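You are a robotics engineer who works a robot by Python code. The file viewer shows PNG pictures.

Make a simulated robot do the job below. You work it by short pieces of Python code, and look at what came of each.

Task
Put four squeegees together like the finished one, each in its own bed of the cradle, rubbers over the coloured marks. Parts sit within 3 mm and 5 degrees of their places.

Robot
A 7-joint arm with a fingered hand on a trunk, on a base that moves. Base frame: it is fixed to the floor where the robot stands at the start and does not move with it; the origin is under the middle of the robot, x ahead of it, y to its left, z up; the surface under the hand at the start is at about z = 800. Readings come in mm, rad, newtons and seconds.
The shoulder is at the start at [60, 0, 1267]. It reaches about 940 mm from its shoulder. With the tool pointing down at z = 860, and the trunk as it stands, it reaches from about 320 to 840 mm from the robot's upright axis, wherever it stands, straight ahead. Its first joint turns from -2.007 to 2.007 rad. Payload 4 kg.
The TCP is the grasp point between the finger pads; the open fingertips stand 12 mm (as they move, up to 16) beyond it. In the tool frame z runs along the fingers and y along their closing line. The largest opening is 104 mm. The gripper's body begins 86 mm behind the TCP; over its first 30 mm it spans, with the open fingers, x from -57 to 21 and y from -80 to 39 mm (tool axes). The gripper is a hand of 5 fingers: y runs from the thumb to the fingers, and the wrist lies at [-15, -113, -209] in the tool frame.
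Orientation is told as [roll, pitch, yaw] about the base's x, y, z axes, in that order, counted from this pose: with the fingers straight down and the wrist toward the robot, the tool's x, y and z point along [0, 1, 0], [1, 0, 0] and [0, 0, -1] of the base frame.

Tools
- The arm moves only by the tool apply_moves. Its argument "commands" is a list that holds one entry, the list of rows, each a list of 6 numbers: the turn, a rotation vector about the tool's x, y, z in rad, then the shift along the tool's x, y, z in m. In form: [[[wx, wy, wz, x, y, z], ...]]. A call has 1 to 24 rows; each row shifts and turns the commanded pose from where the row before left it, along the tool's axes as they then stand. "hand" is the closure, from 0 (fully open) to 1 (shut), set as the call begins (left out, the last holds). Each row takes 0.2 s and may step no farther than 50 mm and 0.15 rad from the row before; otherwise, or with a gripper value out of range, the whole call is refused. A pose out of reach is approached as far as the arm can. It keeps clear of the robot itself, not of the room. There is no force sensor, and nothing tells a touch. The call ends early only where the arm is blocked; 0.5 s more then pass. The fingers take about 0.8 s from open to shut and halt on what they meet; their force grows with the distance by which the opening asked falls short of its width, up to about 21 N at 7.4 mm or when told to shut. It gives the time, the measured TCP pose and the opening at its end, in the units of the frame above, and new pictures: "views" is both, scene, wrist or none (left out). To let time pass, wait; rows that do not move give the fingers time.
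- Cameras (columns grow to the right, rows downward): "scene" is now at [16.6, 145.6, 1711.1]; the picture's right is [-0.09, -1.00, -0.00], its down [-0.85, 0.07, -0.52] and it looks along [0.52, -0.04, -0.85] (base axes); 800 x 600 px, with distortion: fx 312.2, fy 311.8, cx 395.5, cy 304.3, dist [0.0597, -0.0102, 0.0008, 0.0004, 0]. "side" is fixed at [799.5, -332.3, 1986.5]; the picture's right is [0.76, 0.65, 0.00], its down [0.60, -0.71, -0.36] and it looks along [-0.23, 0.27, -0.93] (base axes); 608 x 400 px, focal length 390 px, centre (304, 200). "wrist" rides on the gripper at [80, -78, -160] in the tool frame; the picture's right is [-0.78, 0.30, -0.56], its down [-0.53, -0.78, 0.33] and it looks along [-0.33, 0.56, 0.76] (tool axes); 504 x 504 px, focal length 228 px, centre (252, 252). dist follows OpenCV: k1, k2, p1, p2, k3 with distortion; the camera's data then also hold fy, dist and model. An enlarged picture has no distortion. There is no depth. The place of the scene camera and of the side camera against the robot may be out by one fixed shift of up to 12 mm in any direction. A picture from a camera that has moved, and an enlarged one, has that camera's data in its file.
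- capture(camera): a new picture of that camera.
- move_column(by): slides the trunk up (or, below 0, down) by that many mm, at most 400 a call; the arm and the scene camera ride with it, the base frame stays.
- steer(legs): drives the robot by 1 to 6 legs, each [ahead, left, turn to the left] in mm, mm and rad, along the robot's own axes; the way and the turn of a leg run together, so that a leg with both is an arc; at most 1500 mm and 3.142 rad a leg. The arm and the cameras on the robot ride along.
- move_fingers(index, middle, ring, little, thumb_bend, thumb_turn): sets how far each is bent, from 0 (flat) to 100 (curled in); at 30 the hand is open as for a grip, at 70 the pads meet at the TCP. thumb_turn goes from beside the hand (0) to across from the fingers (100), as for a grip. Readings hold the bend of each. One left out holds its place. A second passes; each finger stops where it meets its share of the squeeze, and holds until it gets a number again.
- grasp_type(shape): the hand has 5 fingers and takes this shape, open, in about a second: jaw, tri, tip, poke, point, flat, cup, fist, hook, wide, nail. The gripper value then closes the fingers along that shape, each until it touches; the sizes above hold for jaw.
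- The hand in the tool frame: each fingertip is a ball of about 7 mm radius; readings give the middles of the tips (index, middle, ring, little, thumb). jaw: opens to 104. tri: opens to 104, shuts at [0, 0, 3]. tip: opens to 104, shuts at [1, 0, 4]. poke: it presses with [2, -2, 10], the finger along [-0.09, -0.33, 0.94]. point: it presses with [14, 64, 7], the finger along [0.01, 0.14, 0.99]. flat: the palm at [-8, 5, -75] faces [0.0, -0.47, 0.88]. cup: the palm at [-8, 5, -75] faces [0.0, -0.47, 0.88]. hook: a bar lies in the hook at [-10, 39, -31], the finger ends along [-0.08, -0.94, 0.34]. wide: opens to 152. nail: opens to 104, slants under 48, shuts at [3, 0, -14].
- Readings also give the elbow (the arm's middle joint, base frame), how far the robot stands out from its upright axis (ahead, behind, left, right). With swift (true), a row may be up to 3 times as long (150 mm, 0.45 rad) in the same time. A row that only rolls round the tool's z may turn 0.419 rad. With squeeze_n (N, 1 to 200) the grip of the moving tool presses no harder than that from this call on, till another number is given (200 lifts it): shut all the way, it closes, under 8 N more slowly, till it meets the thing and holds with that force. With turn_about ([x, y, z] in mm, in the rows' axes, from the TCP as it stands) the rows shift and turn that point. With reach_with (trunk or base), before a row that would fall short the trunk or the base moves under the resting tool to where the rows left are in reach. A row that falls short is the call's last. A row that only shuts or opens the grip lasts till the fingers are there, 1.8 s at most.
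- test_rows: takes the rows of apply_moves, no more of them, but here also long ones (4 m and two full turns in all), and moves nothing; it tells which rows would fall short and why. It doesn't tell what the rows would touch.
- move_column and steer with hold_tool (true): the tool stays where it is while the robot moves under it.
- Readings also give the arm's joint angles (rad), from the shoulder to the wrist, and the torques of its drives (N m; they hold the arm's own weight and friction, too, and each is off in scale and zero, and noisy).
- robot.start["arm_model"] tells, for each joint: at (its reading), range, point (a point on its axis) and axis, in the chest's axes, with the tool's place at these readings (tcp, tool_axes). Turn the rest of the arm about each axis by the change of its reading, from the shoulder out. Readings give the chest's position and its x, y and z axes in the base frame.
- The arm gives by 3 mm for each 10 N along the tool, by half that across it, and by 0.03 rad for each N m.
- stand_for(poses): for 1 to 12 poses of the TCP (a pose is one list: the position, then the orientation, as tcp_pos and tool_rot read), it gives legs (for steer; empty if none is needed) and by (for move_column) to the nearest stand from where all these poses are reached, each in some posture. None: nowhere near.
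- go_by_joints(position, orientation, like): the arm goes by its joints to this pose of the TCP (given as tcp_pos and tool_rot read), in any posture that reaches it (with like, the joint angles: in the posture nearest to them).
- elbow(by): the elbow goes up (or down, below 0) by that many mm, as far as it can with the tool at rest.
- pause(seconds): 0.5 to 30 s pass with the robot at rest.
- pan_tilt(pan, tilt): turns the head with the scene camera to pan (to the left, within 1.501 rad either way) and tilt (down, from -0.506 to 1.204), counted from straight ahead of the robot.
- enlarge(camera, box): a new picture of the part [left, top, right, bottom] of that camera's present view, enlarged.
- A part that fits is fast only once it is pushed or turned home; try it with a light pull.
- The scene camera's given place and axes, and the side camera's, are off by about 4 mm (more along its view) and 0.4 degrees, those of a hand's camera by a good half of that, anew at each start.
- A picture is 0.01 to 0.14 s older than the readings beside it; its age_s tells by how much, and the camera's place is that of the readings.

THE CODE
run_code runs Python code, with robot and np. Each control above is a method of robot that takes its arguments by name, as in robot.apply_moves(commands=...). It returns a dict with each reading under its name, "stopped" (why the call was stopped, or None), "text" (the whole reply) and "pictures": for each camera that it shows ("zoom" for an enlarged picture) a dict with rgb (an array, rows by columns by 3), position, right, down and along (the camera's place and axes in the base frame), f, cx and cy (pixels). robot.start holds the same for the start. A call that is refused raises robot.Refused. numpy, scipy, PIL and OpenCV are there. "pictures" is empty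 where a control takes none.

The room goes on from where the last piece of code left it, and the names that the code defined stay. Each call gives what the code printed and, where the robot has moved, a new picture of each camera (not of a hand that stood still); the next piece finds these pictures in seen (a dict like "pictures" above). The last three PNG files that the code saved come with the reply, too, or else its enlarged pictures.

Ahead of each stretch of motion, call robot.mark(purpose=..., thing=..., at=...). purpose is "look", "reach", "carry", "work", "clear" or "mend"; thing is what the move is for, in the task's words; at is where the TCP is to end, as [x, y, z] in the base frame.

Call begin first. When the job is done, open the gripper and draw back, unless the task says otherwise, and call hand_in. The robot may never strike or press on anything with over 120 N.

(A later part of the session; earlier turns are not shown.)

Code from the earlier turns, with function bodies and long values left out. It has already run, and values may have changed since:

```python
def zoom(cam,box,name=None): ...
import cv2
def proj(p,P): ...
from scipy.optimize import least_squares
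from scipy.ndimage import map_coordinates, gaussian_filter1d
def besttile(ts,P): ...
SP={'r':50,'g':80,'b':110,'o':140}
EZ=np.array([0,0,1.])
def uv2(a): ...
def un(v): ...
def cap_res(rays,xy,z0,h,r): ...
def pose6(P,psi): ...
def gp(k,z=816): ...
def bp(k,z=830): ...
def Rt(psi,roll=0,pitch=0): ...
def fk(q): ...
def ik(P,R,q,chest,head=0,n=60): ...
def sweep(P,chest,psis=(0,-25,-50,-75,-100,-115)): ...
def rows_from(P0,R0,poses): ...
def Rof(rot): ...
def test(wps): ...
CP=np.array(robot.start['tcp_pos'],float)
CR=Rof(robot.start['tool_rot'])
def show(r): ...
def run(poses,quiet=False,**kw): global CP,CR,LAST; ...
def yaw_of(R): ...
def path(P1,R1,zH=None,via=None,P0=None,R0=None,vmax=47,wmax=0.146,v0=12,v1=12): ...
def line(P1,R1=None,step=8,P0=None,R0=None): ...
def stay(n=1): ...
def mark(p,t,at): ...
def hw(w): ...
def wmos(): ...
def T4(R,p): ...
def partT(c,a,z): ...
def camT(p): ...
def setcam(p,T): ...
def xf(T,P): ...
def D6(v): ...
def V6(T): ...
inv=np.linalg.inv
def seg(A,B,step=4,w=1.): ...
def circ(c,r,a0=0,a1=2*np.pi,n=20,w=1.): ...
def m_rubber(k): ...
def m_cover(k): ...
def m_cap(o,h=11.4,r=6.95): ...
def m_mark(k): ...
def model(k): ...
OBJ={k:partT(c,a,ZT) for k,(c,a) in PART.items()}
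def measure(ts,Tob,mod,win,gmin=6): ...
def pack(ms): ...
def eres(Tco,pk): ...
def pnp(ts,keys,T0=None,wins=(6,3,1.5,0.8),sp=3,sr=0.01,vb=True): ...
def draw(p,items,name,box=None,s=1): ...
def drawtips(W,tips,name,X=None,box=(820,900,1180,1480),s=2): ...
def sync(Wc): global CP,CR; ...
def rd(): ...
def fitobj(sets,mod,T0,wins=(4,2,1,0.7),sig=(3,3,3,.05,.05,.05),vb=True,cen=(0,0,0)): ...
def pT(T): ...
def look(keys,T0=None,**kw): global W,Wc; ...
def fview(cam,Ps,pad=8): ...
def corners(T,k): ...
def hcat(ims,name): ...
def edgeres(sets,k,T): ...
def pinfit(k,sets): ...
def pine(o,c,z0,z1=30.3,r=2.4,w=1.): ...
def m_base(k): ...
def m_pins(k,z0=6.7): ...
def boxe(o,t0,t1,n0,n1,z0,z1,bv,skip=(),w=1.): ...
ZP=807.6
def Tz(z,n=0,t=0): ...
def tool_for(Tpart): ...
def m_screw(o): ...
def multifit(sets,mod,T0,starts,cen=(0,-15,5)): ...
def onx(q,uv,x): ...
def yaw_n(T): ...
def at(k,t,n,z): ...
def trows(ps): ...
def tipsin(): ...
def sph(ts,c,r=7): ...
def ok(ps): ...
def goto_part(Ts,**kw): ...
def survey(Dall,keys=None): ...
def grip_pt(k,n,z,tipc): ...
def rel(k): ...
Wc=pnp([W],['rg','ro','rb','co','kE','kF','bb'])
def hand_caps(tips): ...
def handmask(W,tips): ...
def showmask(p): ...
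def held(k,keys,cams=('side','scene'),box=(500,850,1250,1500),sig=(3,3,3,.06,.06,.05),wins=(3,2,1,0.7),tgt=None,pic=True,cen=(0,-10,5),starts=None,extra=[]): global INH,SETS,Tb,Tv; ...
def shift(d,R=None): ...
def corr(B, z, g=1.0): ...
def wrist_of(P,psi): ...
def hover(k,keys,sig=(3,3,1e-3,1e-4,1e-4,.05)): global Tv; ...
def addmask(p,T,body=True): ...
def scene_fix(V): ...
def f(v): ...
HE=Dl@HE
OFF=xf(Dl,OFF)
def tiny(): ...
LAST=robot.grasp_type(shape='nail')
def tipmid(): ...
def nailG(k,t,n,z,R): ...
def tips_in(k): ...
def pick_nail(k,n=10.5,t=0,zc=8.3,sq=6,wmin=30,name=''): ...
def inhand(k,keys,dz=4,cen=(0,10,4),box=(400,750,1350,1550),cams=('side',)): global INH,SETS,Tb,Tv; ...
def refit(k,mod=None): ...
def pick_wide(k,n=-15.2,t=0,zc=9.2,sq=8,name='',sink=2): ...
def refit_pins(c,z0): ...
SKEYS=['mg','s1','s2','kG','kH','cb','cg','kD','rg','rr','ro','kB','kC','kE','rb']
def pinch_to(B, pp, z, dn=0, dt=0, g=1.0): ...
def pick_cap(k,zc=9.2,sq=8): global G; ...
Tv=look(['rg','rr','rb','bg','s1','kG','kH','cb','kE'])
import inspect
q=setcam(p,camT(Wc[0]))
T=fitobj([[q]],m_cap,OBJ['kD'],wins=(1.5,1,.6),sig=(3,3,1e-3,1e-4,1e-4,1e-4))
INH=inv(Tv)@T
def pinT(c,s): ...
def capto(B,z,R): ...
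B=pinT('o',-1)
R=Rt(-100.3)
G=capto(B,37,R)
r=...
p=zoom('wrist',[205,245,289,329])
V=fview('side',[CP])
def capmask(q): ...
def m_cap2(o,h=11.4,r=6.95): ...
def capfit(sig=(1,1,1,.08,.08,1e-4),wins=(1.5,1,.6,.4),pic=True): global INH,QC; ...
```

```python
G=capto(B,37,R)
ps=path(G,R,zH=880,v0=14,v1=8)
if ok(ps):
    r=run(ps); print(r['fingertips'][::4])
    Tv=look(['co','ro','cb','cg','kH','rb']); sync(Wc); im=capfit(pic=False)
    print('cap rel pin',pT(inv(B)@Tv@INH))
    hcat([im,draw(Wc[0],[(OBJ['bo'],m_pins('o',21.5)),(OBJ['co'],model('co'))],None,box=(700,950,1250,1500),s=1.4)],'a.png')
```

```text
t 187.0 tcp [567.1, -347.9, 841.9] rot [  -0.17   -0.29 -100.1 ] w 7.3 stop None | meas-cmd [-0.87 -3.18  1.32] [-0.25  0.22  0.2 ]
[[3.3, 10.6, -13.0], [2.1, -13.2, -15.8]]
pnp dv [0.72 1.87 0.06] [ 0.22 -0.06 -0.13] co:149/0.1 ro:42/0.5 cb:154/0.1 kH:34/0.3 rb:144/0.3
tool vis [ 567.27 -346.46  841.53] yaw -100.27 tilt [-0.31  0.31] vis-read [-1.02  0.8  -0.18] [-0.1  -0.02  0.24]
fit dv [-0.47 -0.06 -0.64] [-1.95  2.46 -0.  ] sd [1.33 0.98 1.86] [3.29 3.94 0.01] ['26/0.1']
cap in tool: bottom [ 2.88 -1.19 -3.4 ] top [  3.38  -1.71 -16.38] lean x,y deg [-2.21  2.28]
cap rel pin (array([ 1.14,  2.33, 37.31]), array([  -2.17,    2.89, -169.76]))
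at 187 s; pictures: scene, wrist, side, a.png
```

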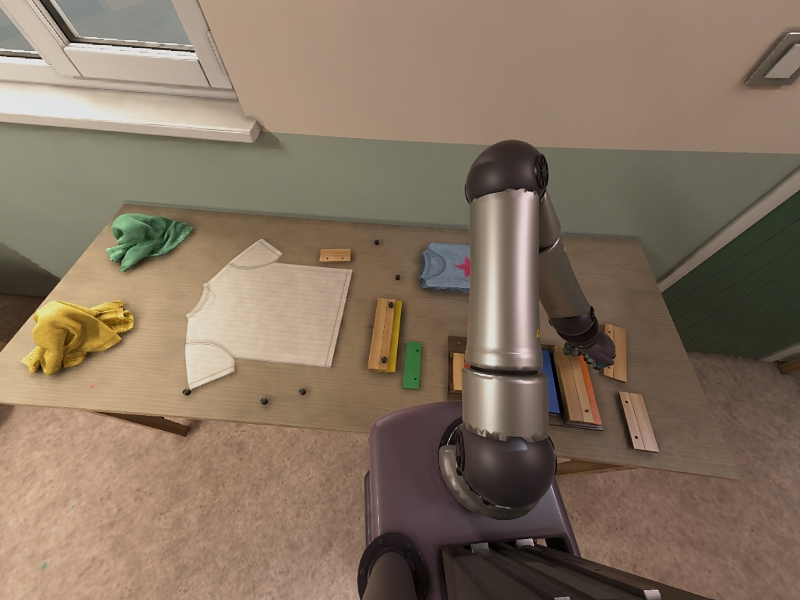

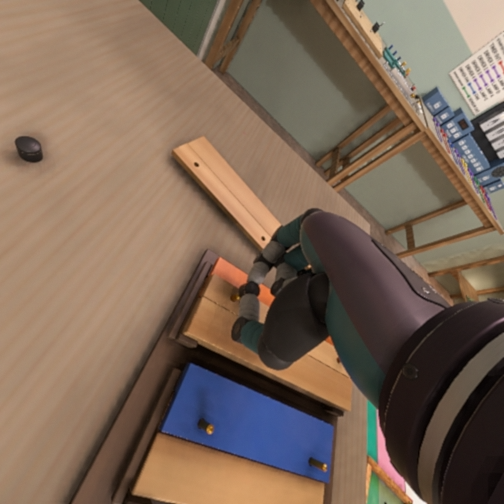

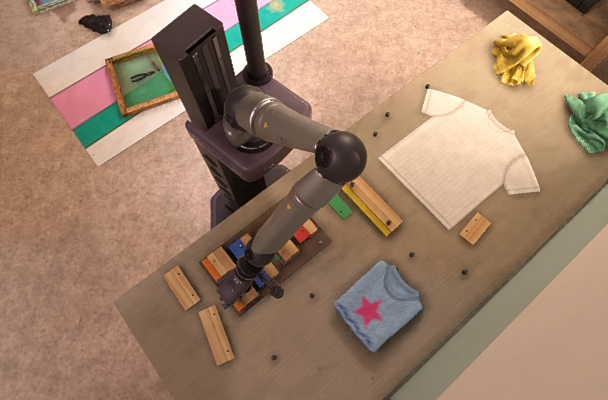

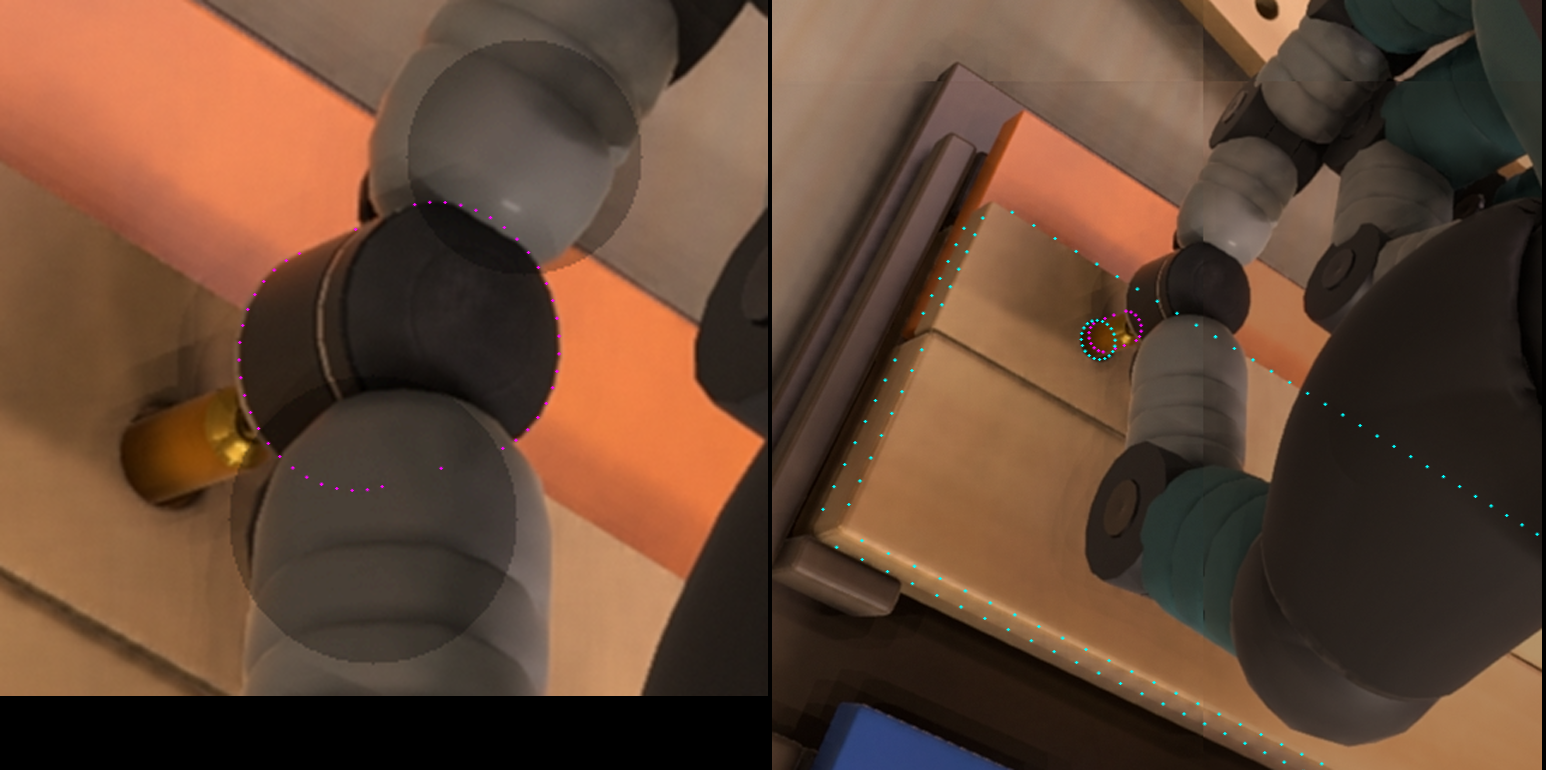

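```python
def m_pin1(z0=21.5): return lambda o: pine(o,[0,0],z0)
def pinfit(B,z0=21.5,sets=None):
    p=zoom('wrist',[205,255,289,339]); w=setcam(p,camT(Wc[0])); w['mask']=np.zeros(w['rgb'].shape[:2],np.uint8)
    Tc=Tv@INH
    for P,r in [(xf(Tc,[0,0,z]),7.3) for z in (2,6,10)]+[(xf(Tv,INH[:3,3]+[0,-11.5,-10]),8.5)]:
        u=proj(w,P); cv2.circle(w['mask'],(int(u[0]),int(u[1])),int(r*w['f']/((P-w['position'])@w['along'])),255,-1)
    T=fitobj([[w]],m_pin1(z0),B,wins=(2,1.2,.8,.5),sig=(2,2,1e-3,1e-4,1e-4,1e-4))
    u=proj(w,xf(T,[0,0,26])).astype(int)
    return T,draw(w,[(T,m_pin1(z0)),(Tc,m_cap2)],None,box=(u[0]-80,u[1]-130,u[0]+180,u[1]+90),s=2.6)
B1,im=pinfit(B); print('pin',B1[:3,3],'cap rel pin',pT(inv(B1)@Tv@INH))
Tc=Tv@INH
Vs=fview('side',[Tc[:3,3]]); Vc=scene_fix(fview('scene',[Tc[:3,3]]))
hcat([im]+[draw(V[0],[(Tc,m_cap2),(B1,m_pin1())],None,s=4) for V in (Vs,Vc)],'a.png')
```

```text
fit dv [-1.04 -1.59  0.  ] [ 0. -0.  0.] sd [0.16 0.15 0.  ] [0.01 0.01 0.01] ['15/0.5']
pin [ 573.17 -342.32  807.6 ] cap rel pin (array([ 2.18,  3.92, 37.31]), array([  -2.17,    2.89, -169.76]))
pnp dv [ 0.31 -0.42  0.08] [-0.02  0.03 -0.01] s1:24/0.1 cb:88/0.1 cg:75/0.3 rg:138/0.1 ro:95/1.1 kB:34/0.2 kC:34/0.2 kE:34/0.2 rb:49/0.1
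at 187 s; pictures: a.png
```

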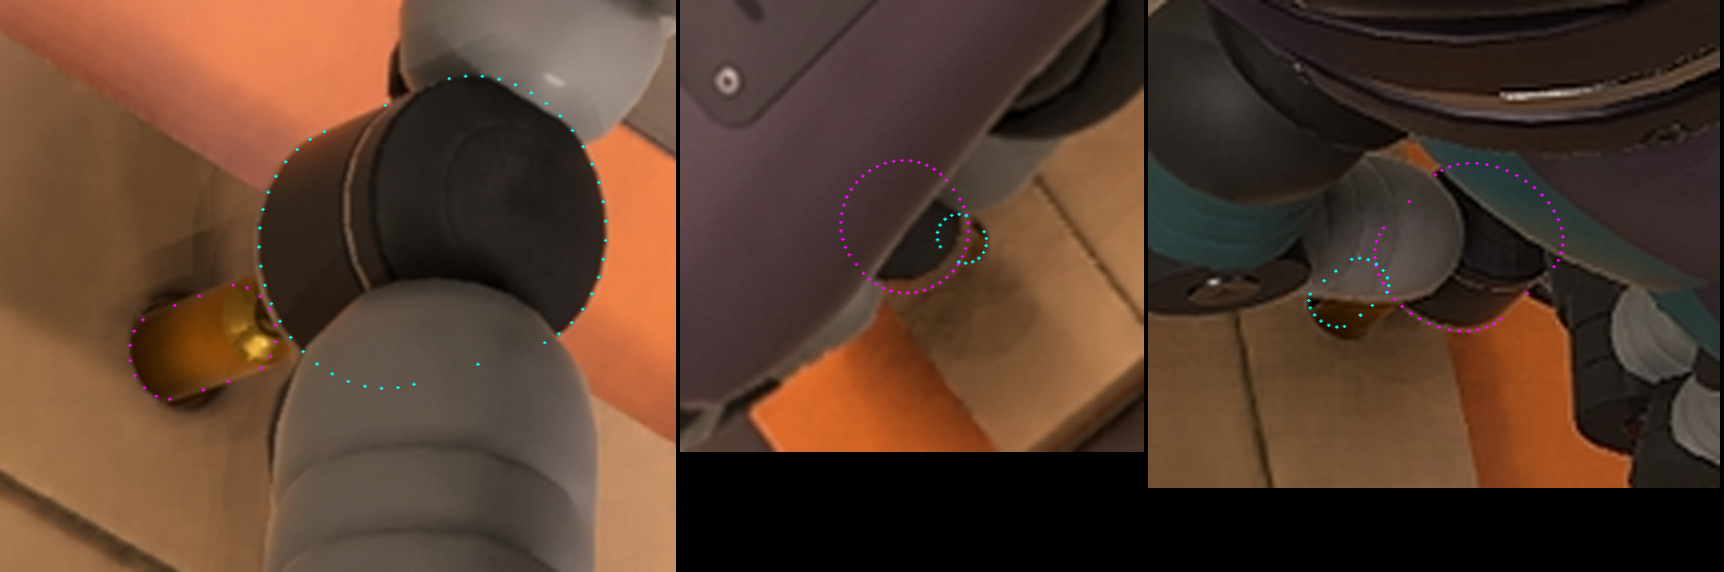

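```python
def crop(p,P,half,s,items=None,gam=0.6):
    u=proj(p,P).astype(int); q_=dict(p,rgb=(255*(p['rgb']/255.)**gam).astype(np.uint8)); b=(u[0]-half,u[1]-half,u[0]+half,u[1]+half)
    return draw(q_,items or [],None,box=b,s=s)
Vs=[addmask(p,Tv) for p in fview('side',corners(OBJ['co'],'co'))]
Vs2=pnp(Vs,['co'],wins=(2,1,.7),sp=3,sr=1e-4)
ps_=besttile(Vs2,Tc[:3,3])[0]
print(ps_['rgb'].shape,ps_['f'])
hcat([crop(ps_,Tc[:3,3],45,8),crop(ps_,Tc[:3,3],45,8,[(Tc,m_cap2),(OBJ['co'],model('co'))])],'a.png')
```

```text
pnp dv [-0.15  0.15 -0.16] [-0. -0.  0.] co:102/0.1
(400, 608, 3) 2362.5
at 187 s; pictures: a.png
```

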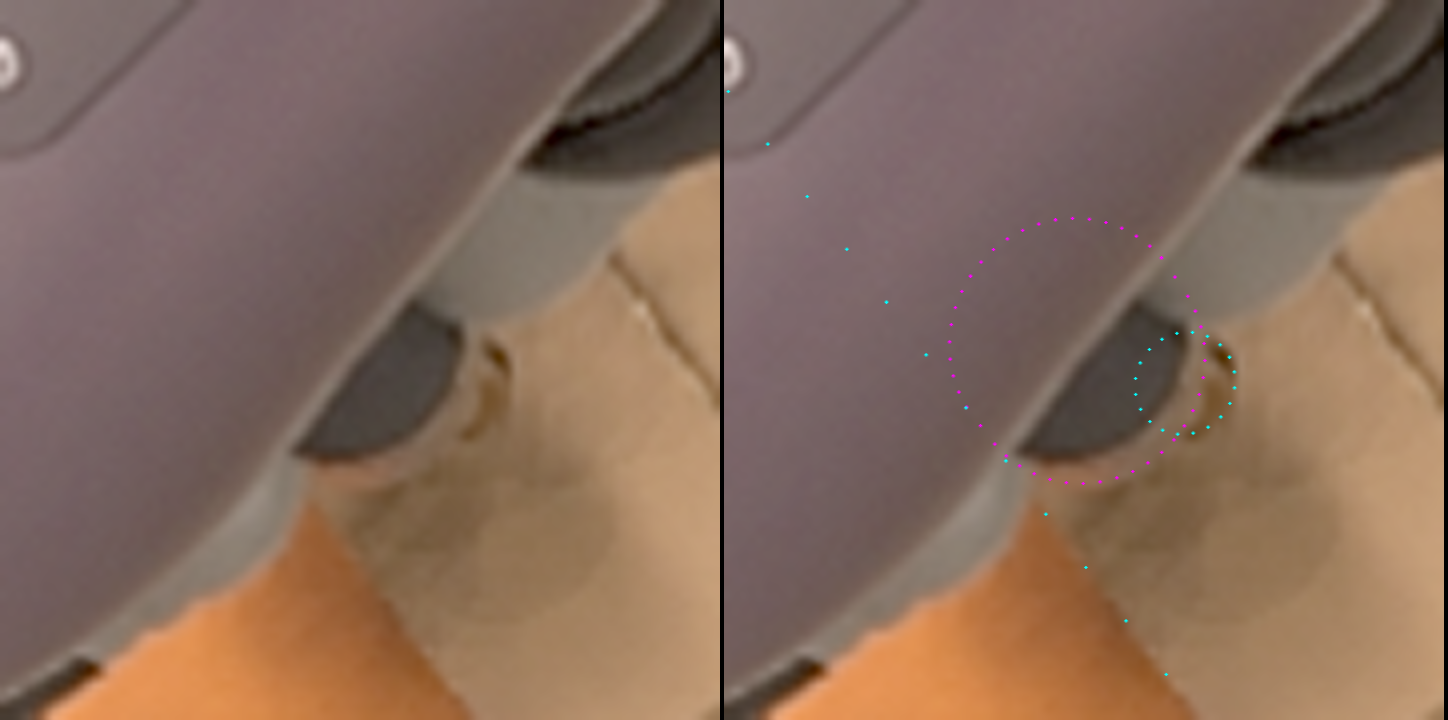

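```python
def m_pin1(z0=21.5):
    def f(o):
        d=un(np.r_[-o[:2],0]); a=np.arctan2(d[1],d[0]); S=pine(o,[0,0],z0)
        S=[s for s in S if s[0][2]>z0+0.01]
        return S+circ([0,0,z0],3.0,a+np.pi*0.65,a+np.pi*1.35,6,0.5)
    return f
B0=B.copy(); B0[:3,3]=xf(OBJ['co'],[-70,0,0]); B0[2,3]=ZP
B,im=pinfit(B0); print(B[:3,3],B0[:3,3])
B[:3,3]=(B[:3,3]*2+B0[:3,3])/3
Tb=Tv@INH; print('cap rel pin',pT(inv(B)@Tb))
d=corr(B,32.5,0.85); r=run([shift(d*[0.7,0.7,0.4]),shift(d)])
WK=['co','cb','cg','kH','rb']
def capcheck(B,keys,pin=False,sig=(.6,.6,.6,.03,.03,1e-4)):
    global Tv,Tb
    Tv=look(keys); sync(Wc); im=capfit(pic=False,sig=sig); Tb=Tv@INH; e=inv(B)@Tb
    print('cap rel pin',e[:3,3].round(2),'lean t,n',np.degrees(e[:2,2]).round(1),'tips',LAST['fingertips'][::4])
    w=setcam(QC,camT(Wc[0])); ims=[crop(w,xf(B,[0,0,(e[2,3]+6+26)/2]),110,3,[(Tb,m_cap2),(B,m_pin1())],gam=.8)]
    Vs=fview('side',[Tb[:3,3]]); ims.append(crop(Vs[0],Tb[:3,3],35,6,[(Tb,m_cap2)],gam=.8))
    hcat(ims,'a.png'); return e
e=capcheck(B,WK)
```

```text
fit dv [-0.12 -0.28  0.  ] [-0. -0. -0.] sd [0.22 0.19 0.  ] [0.01 0.01 0.01] ['13/0.3']
[ 572.62 -342.68  807.6 ] [ 572.45 -342.94  807.6 ]
cap rel pin (array([ 1.66,  3.36, 37.31]), array([  -2.17,    2.89, -169.76]))
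t 187.7 tcp [568.2, -344.5, 836.6] rot [  -0.17   -0.29 -100.1 ] w 7.3 stop None | meas-cmd [-0.97 -0.6  -0.12] [ 0.06 -0.09  0.17]
pnp dv [ 1.45  3.56 -0.88] [ 0.23 -0.02 -0.09] co:134/0.1 cb:149/0.1 kH:34/0.2 rb:144/0.3
tool vis [ 569.1  -342.79  836.87] yaw -100.28 tilt [-0.3   0.31] vis-read [-1.94  2.55  0.44] [-0.14 -0.01  0.2 ]
fit dv [-0.08 -0.1  -0.07] [-0.36 -1.7  -0.  ] sd [0.58 0.42 0.89] [2.25 2.56 0.01] ['27/0.1']
cap in tool: bottom [ 3.09 -1.06 -3.33] top [  3.2   -1.59 -16.32] lean x,y deg [-0.47  2.34]
cap rel pin [ 0.31 -0.45 32.58] lean t,n [-0.7 -2.7] tips [[3.3, 10.6, -13.0], [2.1, -13.2, -15.8]]
at 188 s; pictures: scene, wrist, side, a.png
```

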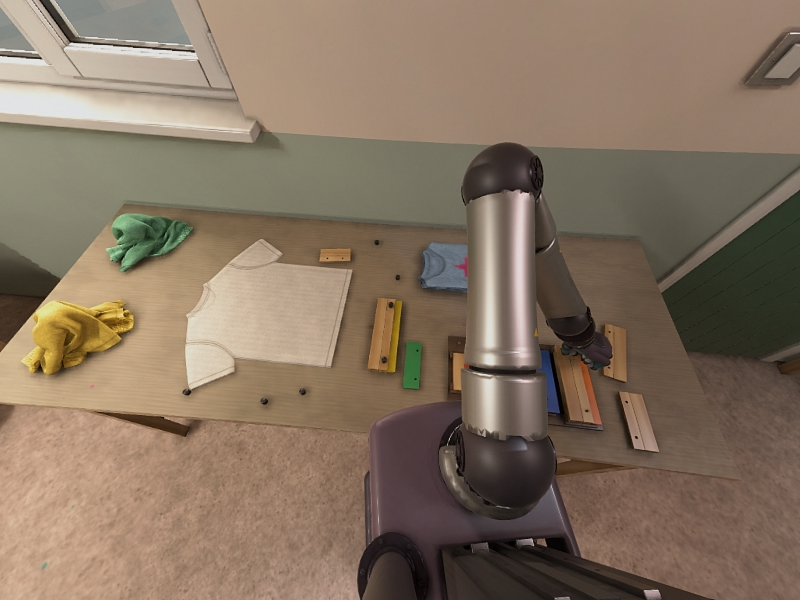

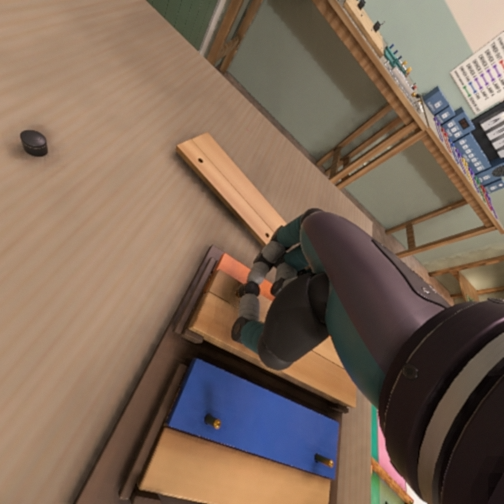

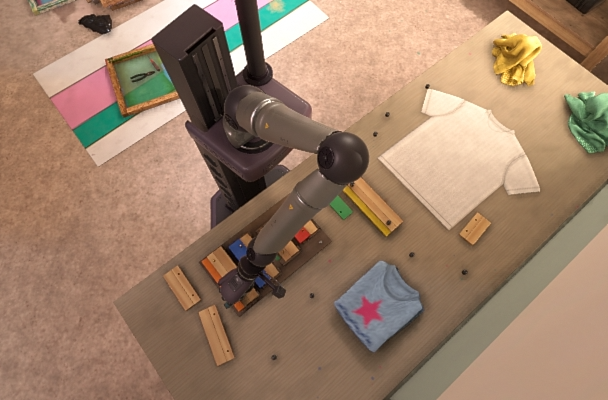

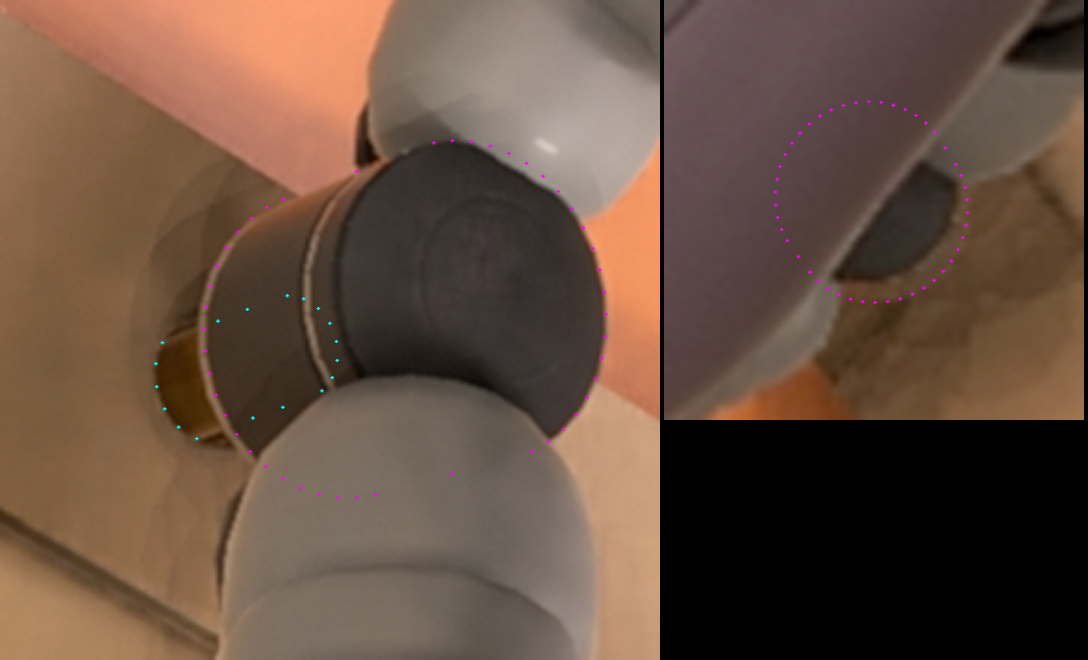

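```python
print(LAST['joint torques'])
mark('work','cap',capto(B,21.0,CR))
d=corr(B,25.5,0.3); r=run([shift(d*0.5),shift(d)]); print(r['joint torques'])
e=capcheck(B,WK,sig=(1,1,2,.05,.05,1e-4))
```

```text
[1.36, -11.16, -5.57, -0.88, 0.03, -0.29, 0.05]
t 188.6 tcp [569.3, -343.7, 830.5] rot [  -0.17   -0.17 -100.21] w 8.1 stop None | meas-cmd [ 0.14 -0.76  0.71] [ 0.16 -0.11  0.07]
[1.53, -11.03, -4.42, -0.22, -0.2, -0.25, 0.02]
pnp dv [-0.09  3.01 -0.43] [ 0.15  0.01 -0.08] co:114/0.1 cb:141/0.1 kH:34/0.3 rb:144/0.3
tool vis [ 569.46 -342.9   829.84] yaw -100.34 tilt [-0.31  0.29] vis-read [-0.84  2.33 -0.59] [-0.09  0.03  0.14]
fit dv [ 1.66 -0.75  4.03] [3.49 8.03 0.  ] sd [2.07 1.45 3.17] [4.31 4.43 0.01] ['23/0.1']
cap in tool: bottom [ 3.56 -1.11 -7.46] top [  5.59  -1.18 -20.3 ] lean x,y deg [-8.96  0.32]
cap rel pin [-0.56 -0.47 29.68] lean t,n [-9.2 -0.7] tips [[3.8, 9.8, -13.9], [2.5, -12.8, -15.9]]
at 189 s; pictures: scene, wrist, side, a.png
```

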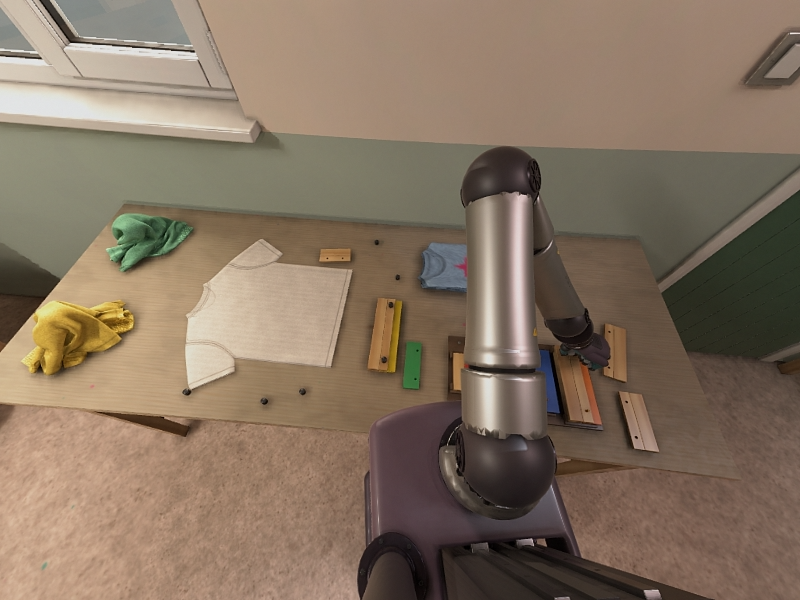

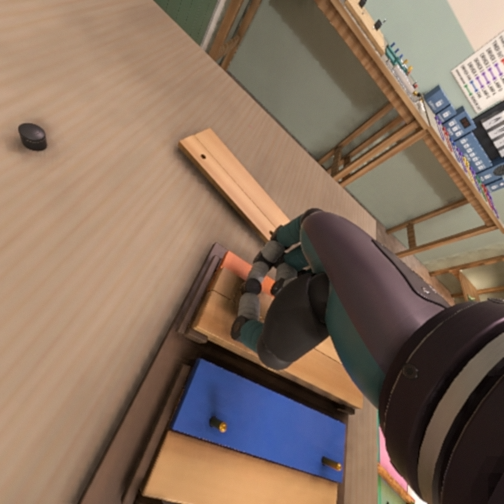

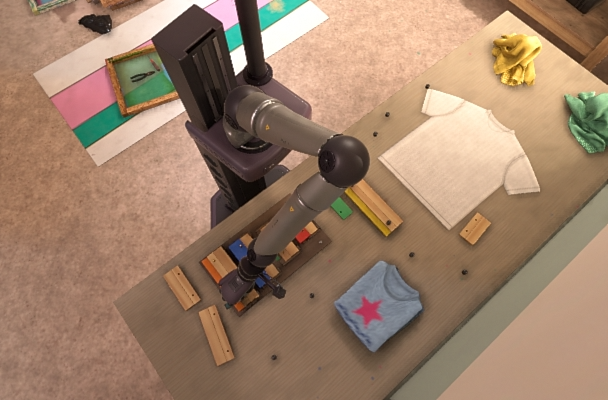

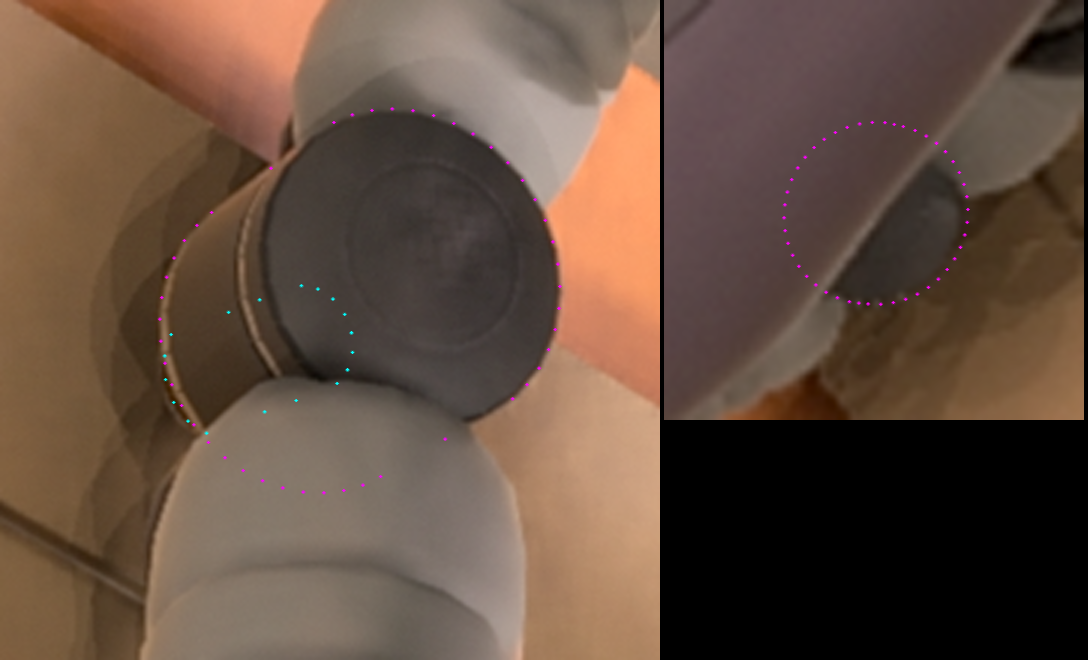

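```python
Vc=scene_fix(fview('scene',[Tb[:3,3]])); Vs=fview('side',[Tb[:3,3]])
Py=[xf(OBJ['ry'],[s*55,0,20]) for s in (1,-1)]
Vy=fview('scene',Py); Vy2=fview('side',Py)
ims=[crop(Vc[0],Tb[:3,3],45,6,gam=.7),crop(Vc[0],Tb[:3,3],45,6,[(Tb,m_cap2),(B,m_pin1())],gam=.7),crop(Vs[0],Tb[:3,3],45,6,gam=.7)]
hcat(ims,'a.png')
hcat([cv2.resize((255*(V[0]['rgb']/255.)**.7).astype(np.uint8),None,fx=1.2,fy=1.2,interpolation=cv2.INTER_CUBIC) for V in (Vy,Vy2)],'b.png')
hcat([crop(q,xf(OBJ['kD'],[0,0,7]),80,5,gam=.6),crop(setcam(QC,camT(Wc[0])),xf(Tb,[0,0,7]),80,5,gam=.6)],'c.png')
```

```text
pnp dv [ 0.39 -0.48  0.09] [-0.03  0.02 -0.01] s1:24/0.1 s2:7/1.4 cb:113/0.1 cg:75/0.3 rg:138/0.1 ro:82/1.2 kB:34/0.2 kC:34/0.2 kE:34/0.1 rb:51/0.1
at 189 s; pictures: a.png, b.png, c.png
```

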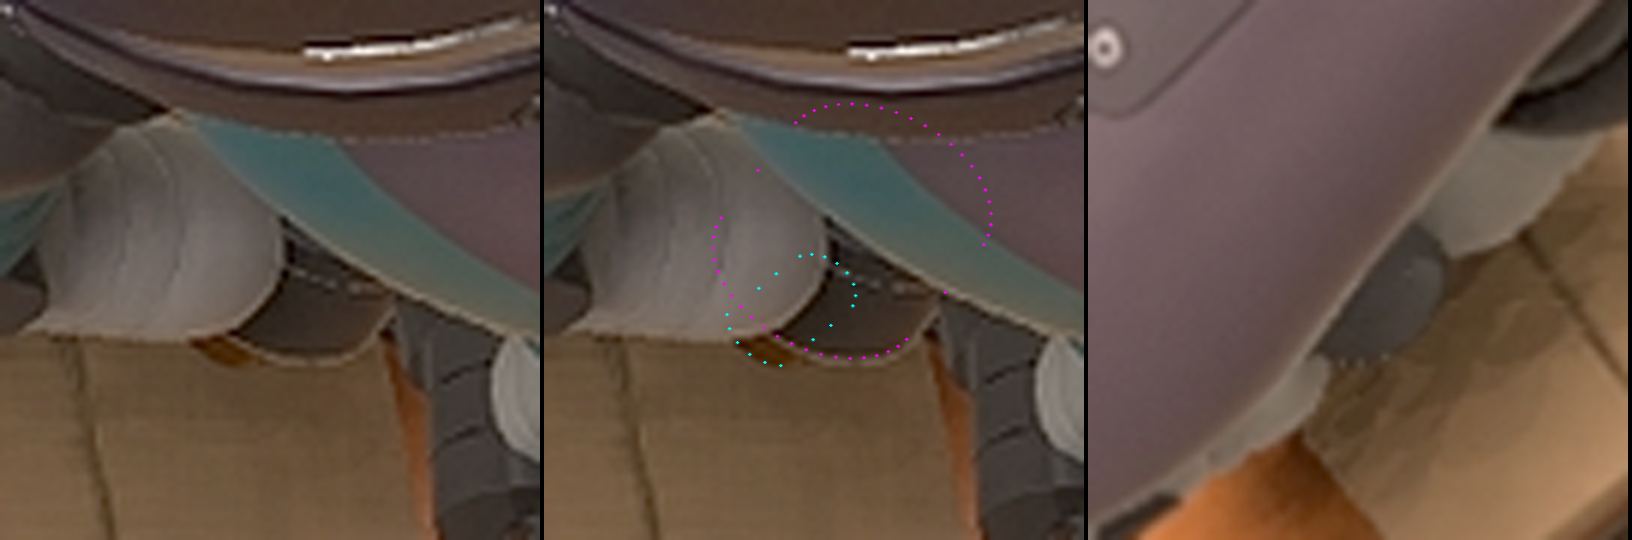

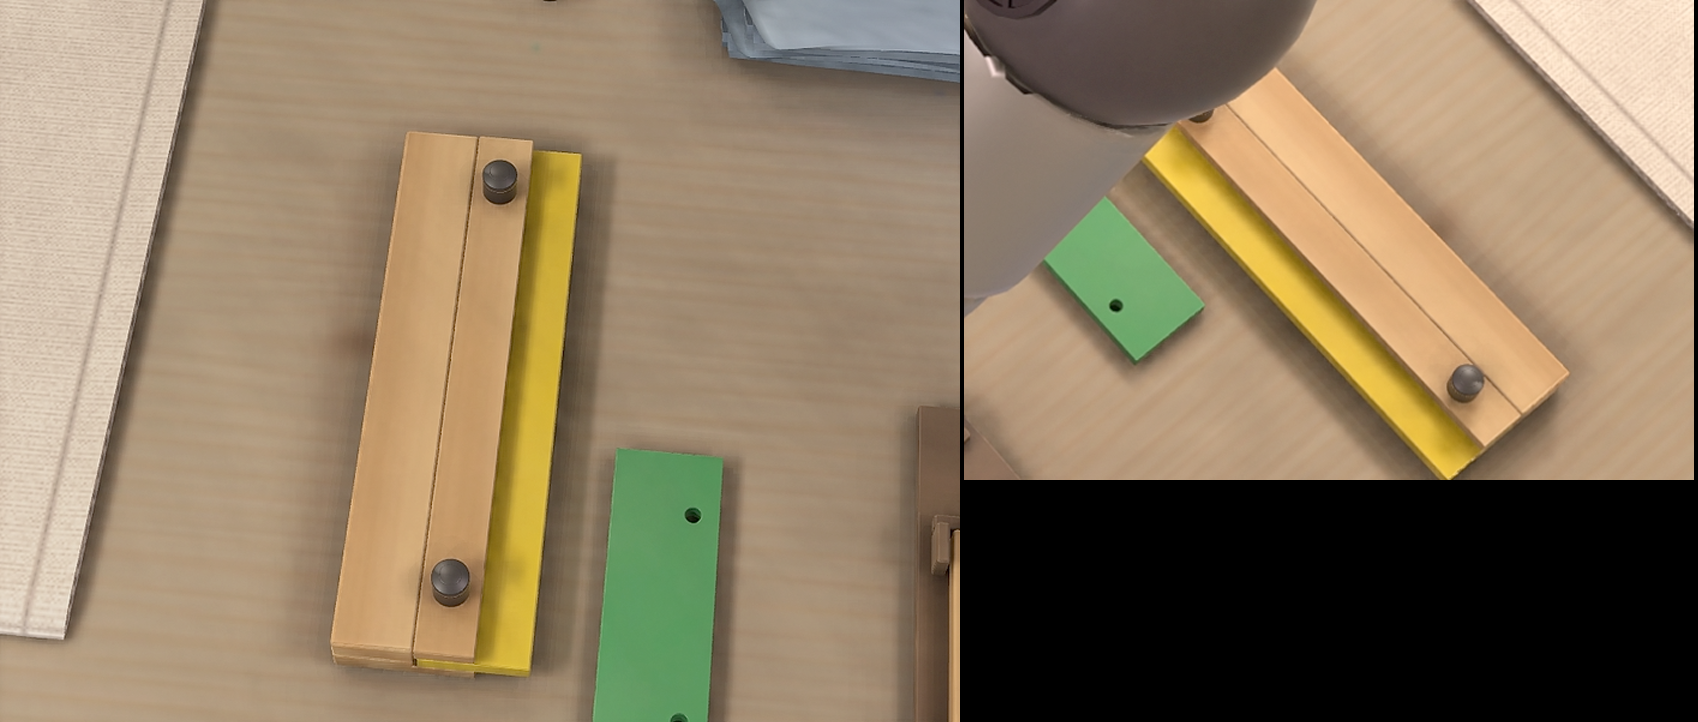

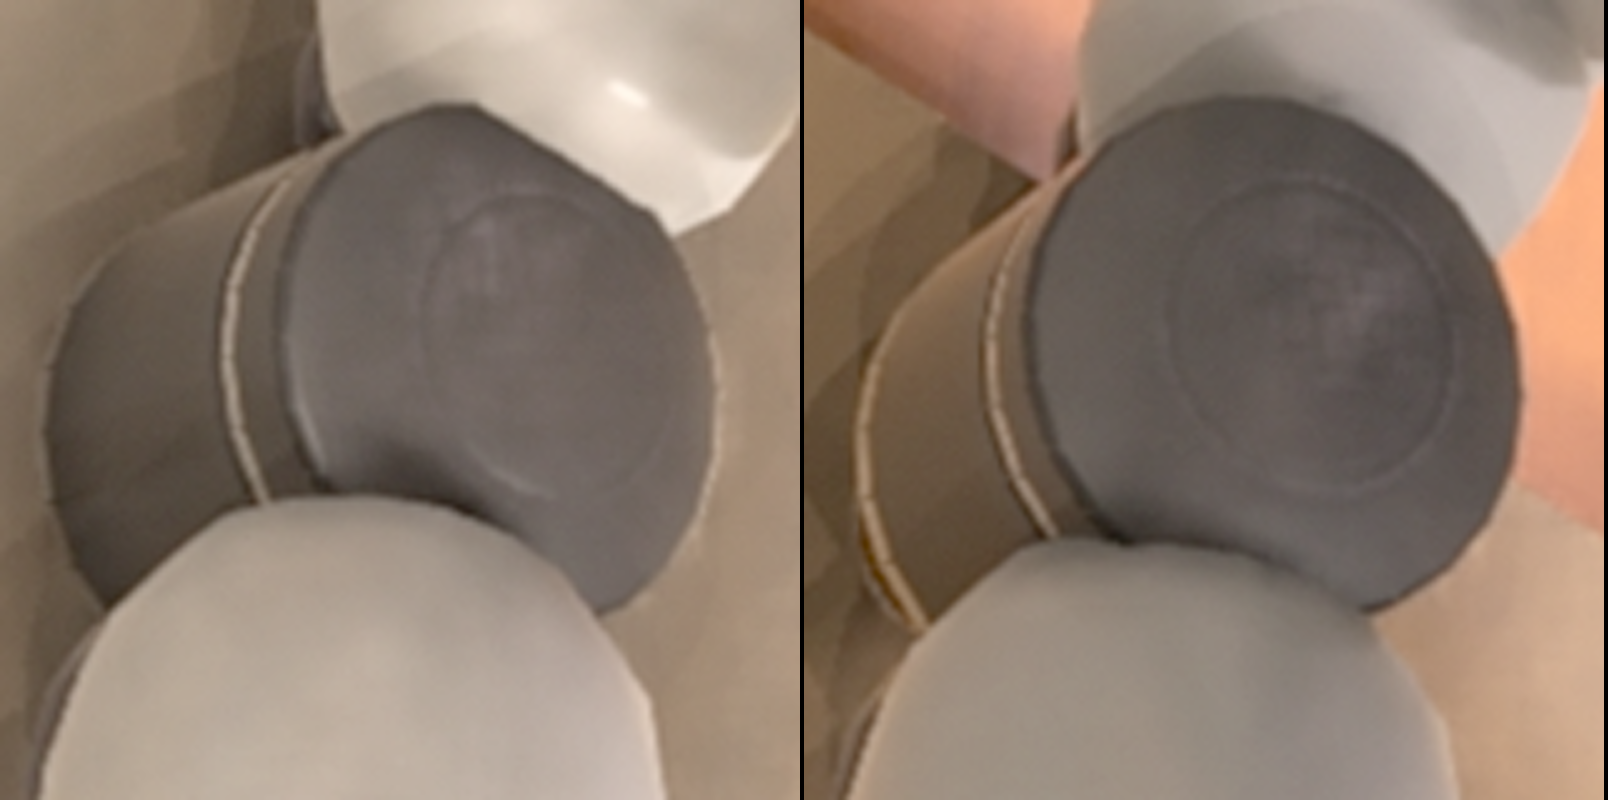

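```python
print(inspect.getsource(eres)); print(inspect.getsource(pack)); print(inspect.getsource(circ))
def gray(p): return p['rgb'].astype(np.float32).mean(2)
def samp(p,P):
    uv=(proj(p,P)-0.5).astype(np.float32); return cv2.remap(gray(p),uv[None,:,0],uv[None,:,1],cv2.INTER_CUBIC)[0]
Tk=OBJ['kD']; o=xf(inv(Tk),q['position']); a=np.arctan2(-o[1],-o[0])+np.pi
an=a+np.linspace(-0.9,0.25,20); an2=a+np.linspace(-0.25,0.9,20)
ring=lambda r,h,an: np.c_[r*np.cos(an),r*np.sin(an),np.full(len(an),h)]
hs=np.arange(-1.5,13.1,0.2)
import matplotlib; matplotlib.use('Agg'); import matplotlib.pyplot as plt
fig,ax=plt.subplots(1,3,figsize=(16,5))
for A in (an,an2,a+np.linspace(-.3,.3,12)): ax[0].plot(hs,[samp(q,xf(Tk,ring(7,h,A))).mean() for h in hs])
rs=np.arange(2,8.5,0.1)
for A in (a+np.pi+np.linspace(-.6,.6,12),): 
    for h in (11,11.4,12): ax[1].plot(rs,[samp(q,xf(Tk,ring(r_,h,A))).mean() for r_ in rs])
rs=np.arange(2,6,0.05)
for A in (a+np.linspace(-.6,.6,12),a+np.pi+np.linspace(-.6,.6,12),a+np.pi/2+np.linspace(-.5,.5,12),a-np.pi/2+np.linspace(-.5,.5,12)): ax[2].plot(rs,[samp(q,xf(Tk,ring(r_,13,A))).mean() for r_ in rs])
for x in ax: x.grid()
plt.savefig('a.png',dpi=80)
```

```text
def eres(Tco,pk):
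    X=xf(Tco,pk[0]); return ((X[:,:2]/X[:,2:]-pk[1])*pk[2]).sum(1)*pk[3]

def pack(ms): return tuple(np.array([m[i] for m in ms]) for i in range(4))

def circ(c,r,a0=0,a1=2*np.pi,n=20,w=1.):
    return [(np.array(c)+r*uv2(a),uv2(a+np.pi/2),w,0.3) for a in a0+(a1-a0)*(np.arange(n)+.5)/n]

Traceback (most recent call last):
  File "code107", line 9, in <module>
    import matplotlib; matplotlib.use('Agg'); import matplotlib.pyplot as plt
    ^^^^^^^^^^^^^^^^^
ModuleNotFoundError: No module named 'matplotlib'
at 189 s; pictures: none, as the robot has not moved
```

```python
for A in (a+np.linspace(-.3,.3,12),an,an2):
    print(' '.join('%.1f:%d'%(h,samp(q,xf(Tk,ring(7,h,A))).mean()) for h in np.r_[np.arange(-1.2,1.3,.2),np.arange(8,12.3,.2)]))
for h in (11,11.4): print(h,' '.join('%.1f:%d'%(r_,samp(q,xf(Tk,ring(r_,h,a+np.pi+np.linspace(-.6,.6,12)))).mean()) for r_ in np.arange(6.2,7.9,.1)))
for dA in (0,np.pi,np.pi/2,-np.pi/2): print(round(dA,1),' '.join('%.1f:%.1f'%(r_,samp(q,xf(Tk,ring(r_,13,a+dA+np.linspace(-.5,.5,16)))).mean()) for r_ in np.arange(3,4.7,.1)))
```

```text
-1.2:46 -1.0:45 -0.8:45 -0.6:44 -0.4:43 -0.2:44 -0.0:42 0.2:32 0.4:22 0.6:19 0.8:20 1.0:21 1.2:22 8.0:51 8.2:51 8.4:51 8.6:50 8.8:45 9.0:47 9.2:69 9.4:89 9.6:81 9.8:58 10.0:46 10.2:46 10.4:46 10.6:45 10.8:44 11.0:44 11.2:43 11.4:42 11.6:37 11.8:36 12.0:42 12.2:54
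-1.2:50 -1.0:50 -0.8:49 -0.6:48 -0.4:48 -0.2:49 -0.0:47 0.2:40 0.4:31 0.6:25 0.8:24 1.0:24 1.2:26 8.0:46 8.2:47 8.4:47 8.6:43 8.8:36 9.0:43 9.2:70 9.4:92 9.6:85 9.8:61 10.0:45 10.2:44 10.4:45 10.6:44 10.8:44 11.0:44 11.2:44 11.4:41 11.6:36 11.8:34 12.0:39 12.2:47
-1.2:76 -1.0:77 -0.8:77 -0.6:77 -0.4:77 -0.2:79 -0.0:78 0.2:74 0.4:69 0.6:68 0.8:70 1.0:71 1.2:72 8.0:87 8.2:87 8.4:87 8.6:85 8.8:83 9.0:83 9.2:94 9.4:104 9.6:100 9.8:88 10.0:81 10.2:81 10.4:81 10.6:80 10.8:79 11.0:79 11.2:78 11.4:77 11.6:75 11.8:73 12.0:76 12.2:82
11 6.2:52 6.3:51 6.4:51 6.5:52 6.6:55 6.7:61 6.8:69 6.9:74 7.0:80 7.1:88 7.2:102 7.3:119 7.4:130 7.5:132 7.6:129 7.7:127 7.8:127
11.4 6.2:52 6.3:53 6.4:57 6.5:64 6.6:71 6.7:77 6.8:85 6.9:99 7.0:117 7.1:129 7.2:131 7.3:128 7.4:126 7.5:126 7.6:126 7.7:127 7.8:127
0 3.0:57.2 3.1:56.5 3.2:55.9 3.3:55.4 3.4:55.7 3.5:56.4 3.6:56.5 3.7:55.6 3.8:54.8 3.9:54.2 4.0:53.7 4.1:53.4 4.2:52.5 4.3:51.3 4.4:50.2 4.5:49.2 4.6:48.4
3.1 3.0:51.7 3.1:51.5 3.2:51.3 3.3:51.2 3.4:51.3 3.5:51.3 3.6:51.2 3.7:51.1 3.8:51.2 3.9:51.2 4.0:50.8 4.1:50.6 4.2:51.1 4.3:51.7 4.4:52.2 4.5:52.7 4.6:52.4
1.6 3.0:58.7 3.1:59.2 3.2:59.2 3.3:59.7 3.4:60.5 3.5:61.6 3.6:61.4 3.7:59.8 3.8:57.8 3.9:56.8 4.0:56.8 4.1:57.5 4.2:58.2 4.3:58.2 4.4:57.8 4.5:57.3 4.6:57.6
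-1.6 3.0:57.7 3.1:57.3 3.2:57.2 3.3:57.2 3.4:57.2 3.5:55.8 3.6:53.8 3.7:52.0 3.8:50.7 3.9:51.1 4.0:52.4 4.1:54.1 4.2:55.8 4.3:56.0 4.4:54.3 4.5:53.0 4.6:52.2
at 189 s; pictures: none, as the robot has not moved
```

```python
def capfeat(o,kind):
    a=np.arctan2(o[1],o[0]); F=[]
    def add(r,h,an,ty,w=1):
        for b in an: F.append((np.r_[r*np.cos(b),r*np.sin(b),h],uv2(b+np.pi/2),uv2(b),ty,w))
    if kind=='wrist':
        add(7,9.45,a+np.linspace(-1.2,1.2,18),'ridge'); add(7,11.7,a+np.linspace(-1.2,1.2,18),'valley',.6)
        add(6.95,11.4,a+np.pi+np.linspace(-1.5,1.5,24),'edge',.7); add(7,0.22,a+np.linspace(-1.1,1.1,16),'edge',.6)
    elif kind=='scene': add(7,0.22,a+np.linspace(-1.1,1.1,14),'edge',.7)
    else: add(6.95,11.5,np.linspace(0,2*np.pi,30,endpoint=False),'edge',.7)
    return F
def meas2(p,T,kind,win):
    F=capfeat(xf(inv(T),p['position']),kind); G=gray(p); out=[]
    for P,t,n,ty,w in F:
        Pw=xf(T,P); u=proj(p,Pw); tv=proj(p,xf(T,P+t*0.35))-u; nv=un(np.array([-tv[1],tv[0]]))
        if nv@(proj(p,xf(T,P+n*0.3))-u)<0: nv=-nv
        if not(8<u[0]<G.shape[1]-8 and 8<u[1]<G.shape[0]-8): continue
        if 'mask' in p and p['mask'][int(u[1]),int(u[0])]: continue
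        sc=p['f']/((Pw-p['position'])@p['along']); wp=max(1.5,win*sc); g=np.arange(-wp-4,wp+4.01,.25)
        Q=(u+g[:,None,None]*nv+np.linspace(-1,1,5)[None,:,None]*tv-0.5).astype(np.float32)
        I=cv2.remap(G,Q[...,0],Q[...,1],cv2.INTER_CUBIC,borderMode=cv2.BORDER_REPLICATE).mean(1)
        Sg={'edge':gaussian_filter1d(I,3,order=1,mode='nearest')*4,'ridge':-gaussian_filter1d(I,3,order=2,mode='nearest',truncate=6)*16,'valley':gaussian_filter1d(I,3,order=2,mode='nearest',truncate=6)*16}[ty]
        S2=Sg*np.exp(-.5*(g/(wp*1.2))**2); S2[abs(g)>wp]=-9; b=S2.argmax()
        while 0<b<len(g)-1 and max(Sg[b-1],Sg[b+1])>Sg[b]: b+=1 if Sg[b+1]>Sg[b-1] else -1
        if b<=0 or b>=len(g)-1 or abs(g[b])>wp or Sg[b]<{'edge':3,'ridge':3,'valley':1}[ty]: continue
        d=.5*(Sg[b-1]-Sg[b+1])/(Sg[b-1]-2*Sg[b]+Sg[b+1]-1e-9); m=u+(g[b]+.25*d)*nv
        out.append((P,np.array([(m[0]-p['cx'])/p['f'],(m[1]-p['cy'])/p['f']]),nv,w*p['f'],0,m))
    return out
def capfit2(views,T0,sig=(2,2,2,.1,.1),wins=(1,.6,.4,.3),vb=True):
    Cn=T4(np.eye(3),[0,0,8]); v=np.zeros(5); sig=np.array(sig,float); TT=lambda v:T0@Cn@D6(np.r_[v,0])@inv(Cn)
    for win in wins:
        ms=[meas2(p,TT(v),k,win) for p,k in views]; pk=[(inv(camT(p)),pack(m)) for (p,k),m in zip(views,ms) if len(m)>2]
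        s=least_squares(lambda v:np.concatenate([eres(c@TT(v),p) for c,p in pk]+[v/sig*.4]),v,loss='cauchy',f_scale=.5,x_scale=[1,1,1,.05,.05]); v=s.x
    if vb: print('capfit',v[:3],np.degrees(v[3:]),'sd',(np.sqrt(np.diag(inv(s.jac.T@s.jac)))*.5*[1,1,1,57,57]),['%d/%.2f'%(len(p[0]),np.median(abs(eres(c@TT(v),p)))) for c,p in pk])
    return TT(v),ms
def colmask(p,T):
    # keep only what is near dark (cap) pixels' rim: mask the finger pads by their place
    M=np.zeros(p['rgb'].shape[:2],np.uint8); tp=np.array(LAST['fingertips'])
    P=xf(T,tp[4]+OFF+[0,1,0]); u=proj(p,P); cv2.circle(M,(int(u[0]),int(u[1])),int(8*p['f']/((P-p['position'])@p['along'])),255,-1)
    return dict(p,mask=M)
def dots(p,T,m,half,s):
    u=proj(p,xf(T,[0,0,6])).astype(int); im=crop(p,xf(T,[0,0,6]),half,s,gam=.7)
    for x in m:
        cv2.circle(im,tuple(int(y) for y in ((x[5]-(u-half))*s-.5)*16),24,(0,255,0),-1,cv2.LINE_AA,4); cv2.circle(im,tuple(int(y) for y in ((proj(p,xf(T,x[0]))-(u-half))*s-.5)*16),16,(255,0,255),-1,cv2.LINE_AA,4)
    return im
w=colmask(setcam(QC,camT(Wc[0])),Tv)
T1,ms=capfit2([(w,'wrist')],Tb); e=inv(B)@T1; print(e[:3,3],np.degrees(e[:2,2]))
T2,ms=capfit2([(w,'wrist'),(Vc[0],'scene'),(Vs[0],'side')],T1); e=inv(B)@T2; print(e[:3,3],np.degrees(e[:2,2]))
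hcat([dots(w,T2,ms[0],80,4),dots(Vc[0],T2,ms[1],35,7),dots(Vs[0],T2,ms[2],30,8)],'a.png')
```

```text
capfit [-0.36 -0.3  -0.72] [-1.81  2.17] sd [0.15 0.17 0.36 0.92 0.41] ['48/0.12']
[ 0.1   0.2  29.08] [-10.97  -2.82]
capfit [0.27 0.33 0.78] [0.05 0.08] sd [0.05 0.09 0.16 1.06 0.48] ['49/0.22', '8/0.13', '7/0.44']
[-0.24 -0.22 29.78] [-11.06  -2.78]
at 189 s; pictures: a.png
```

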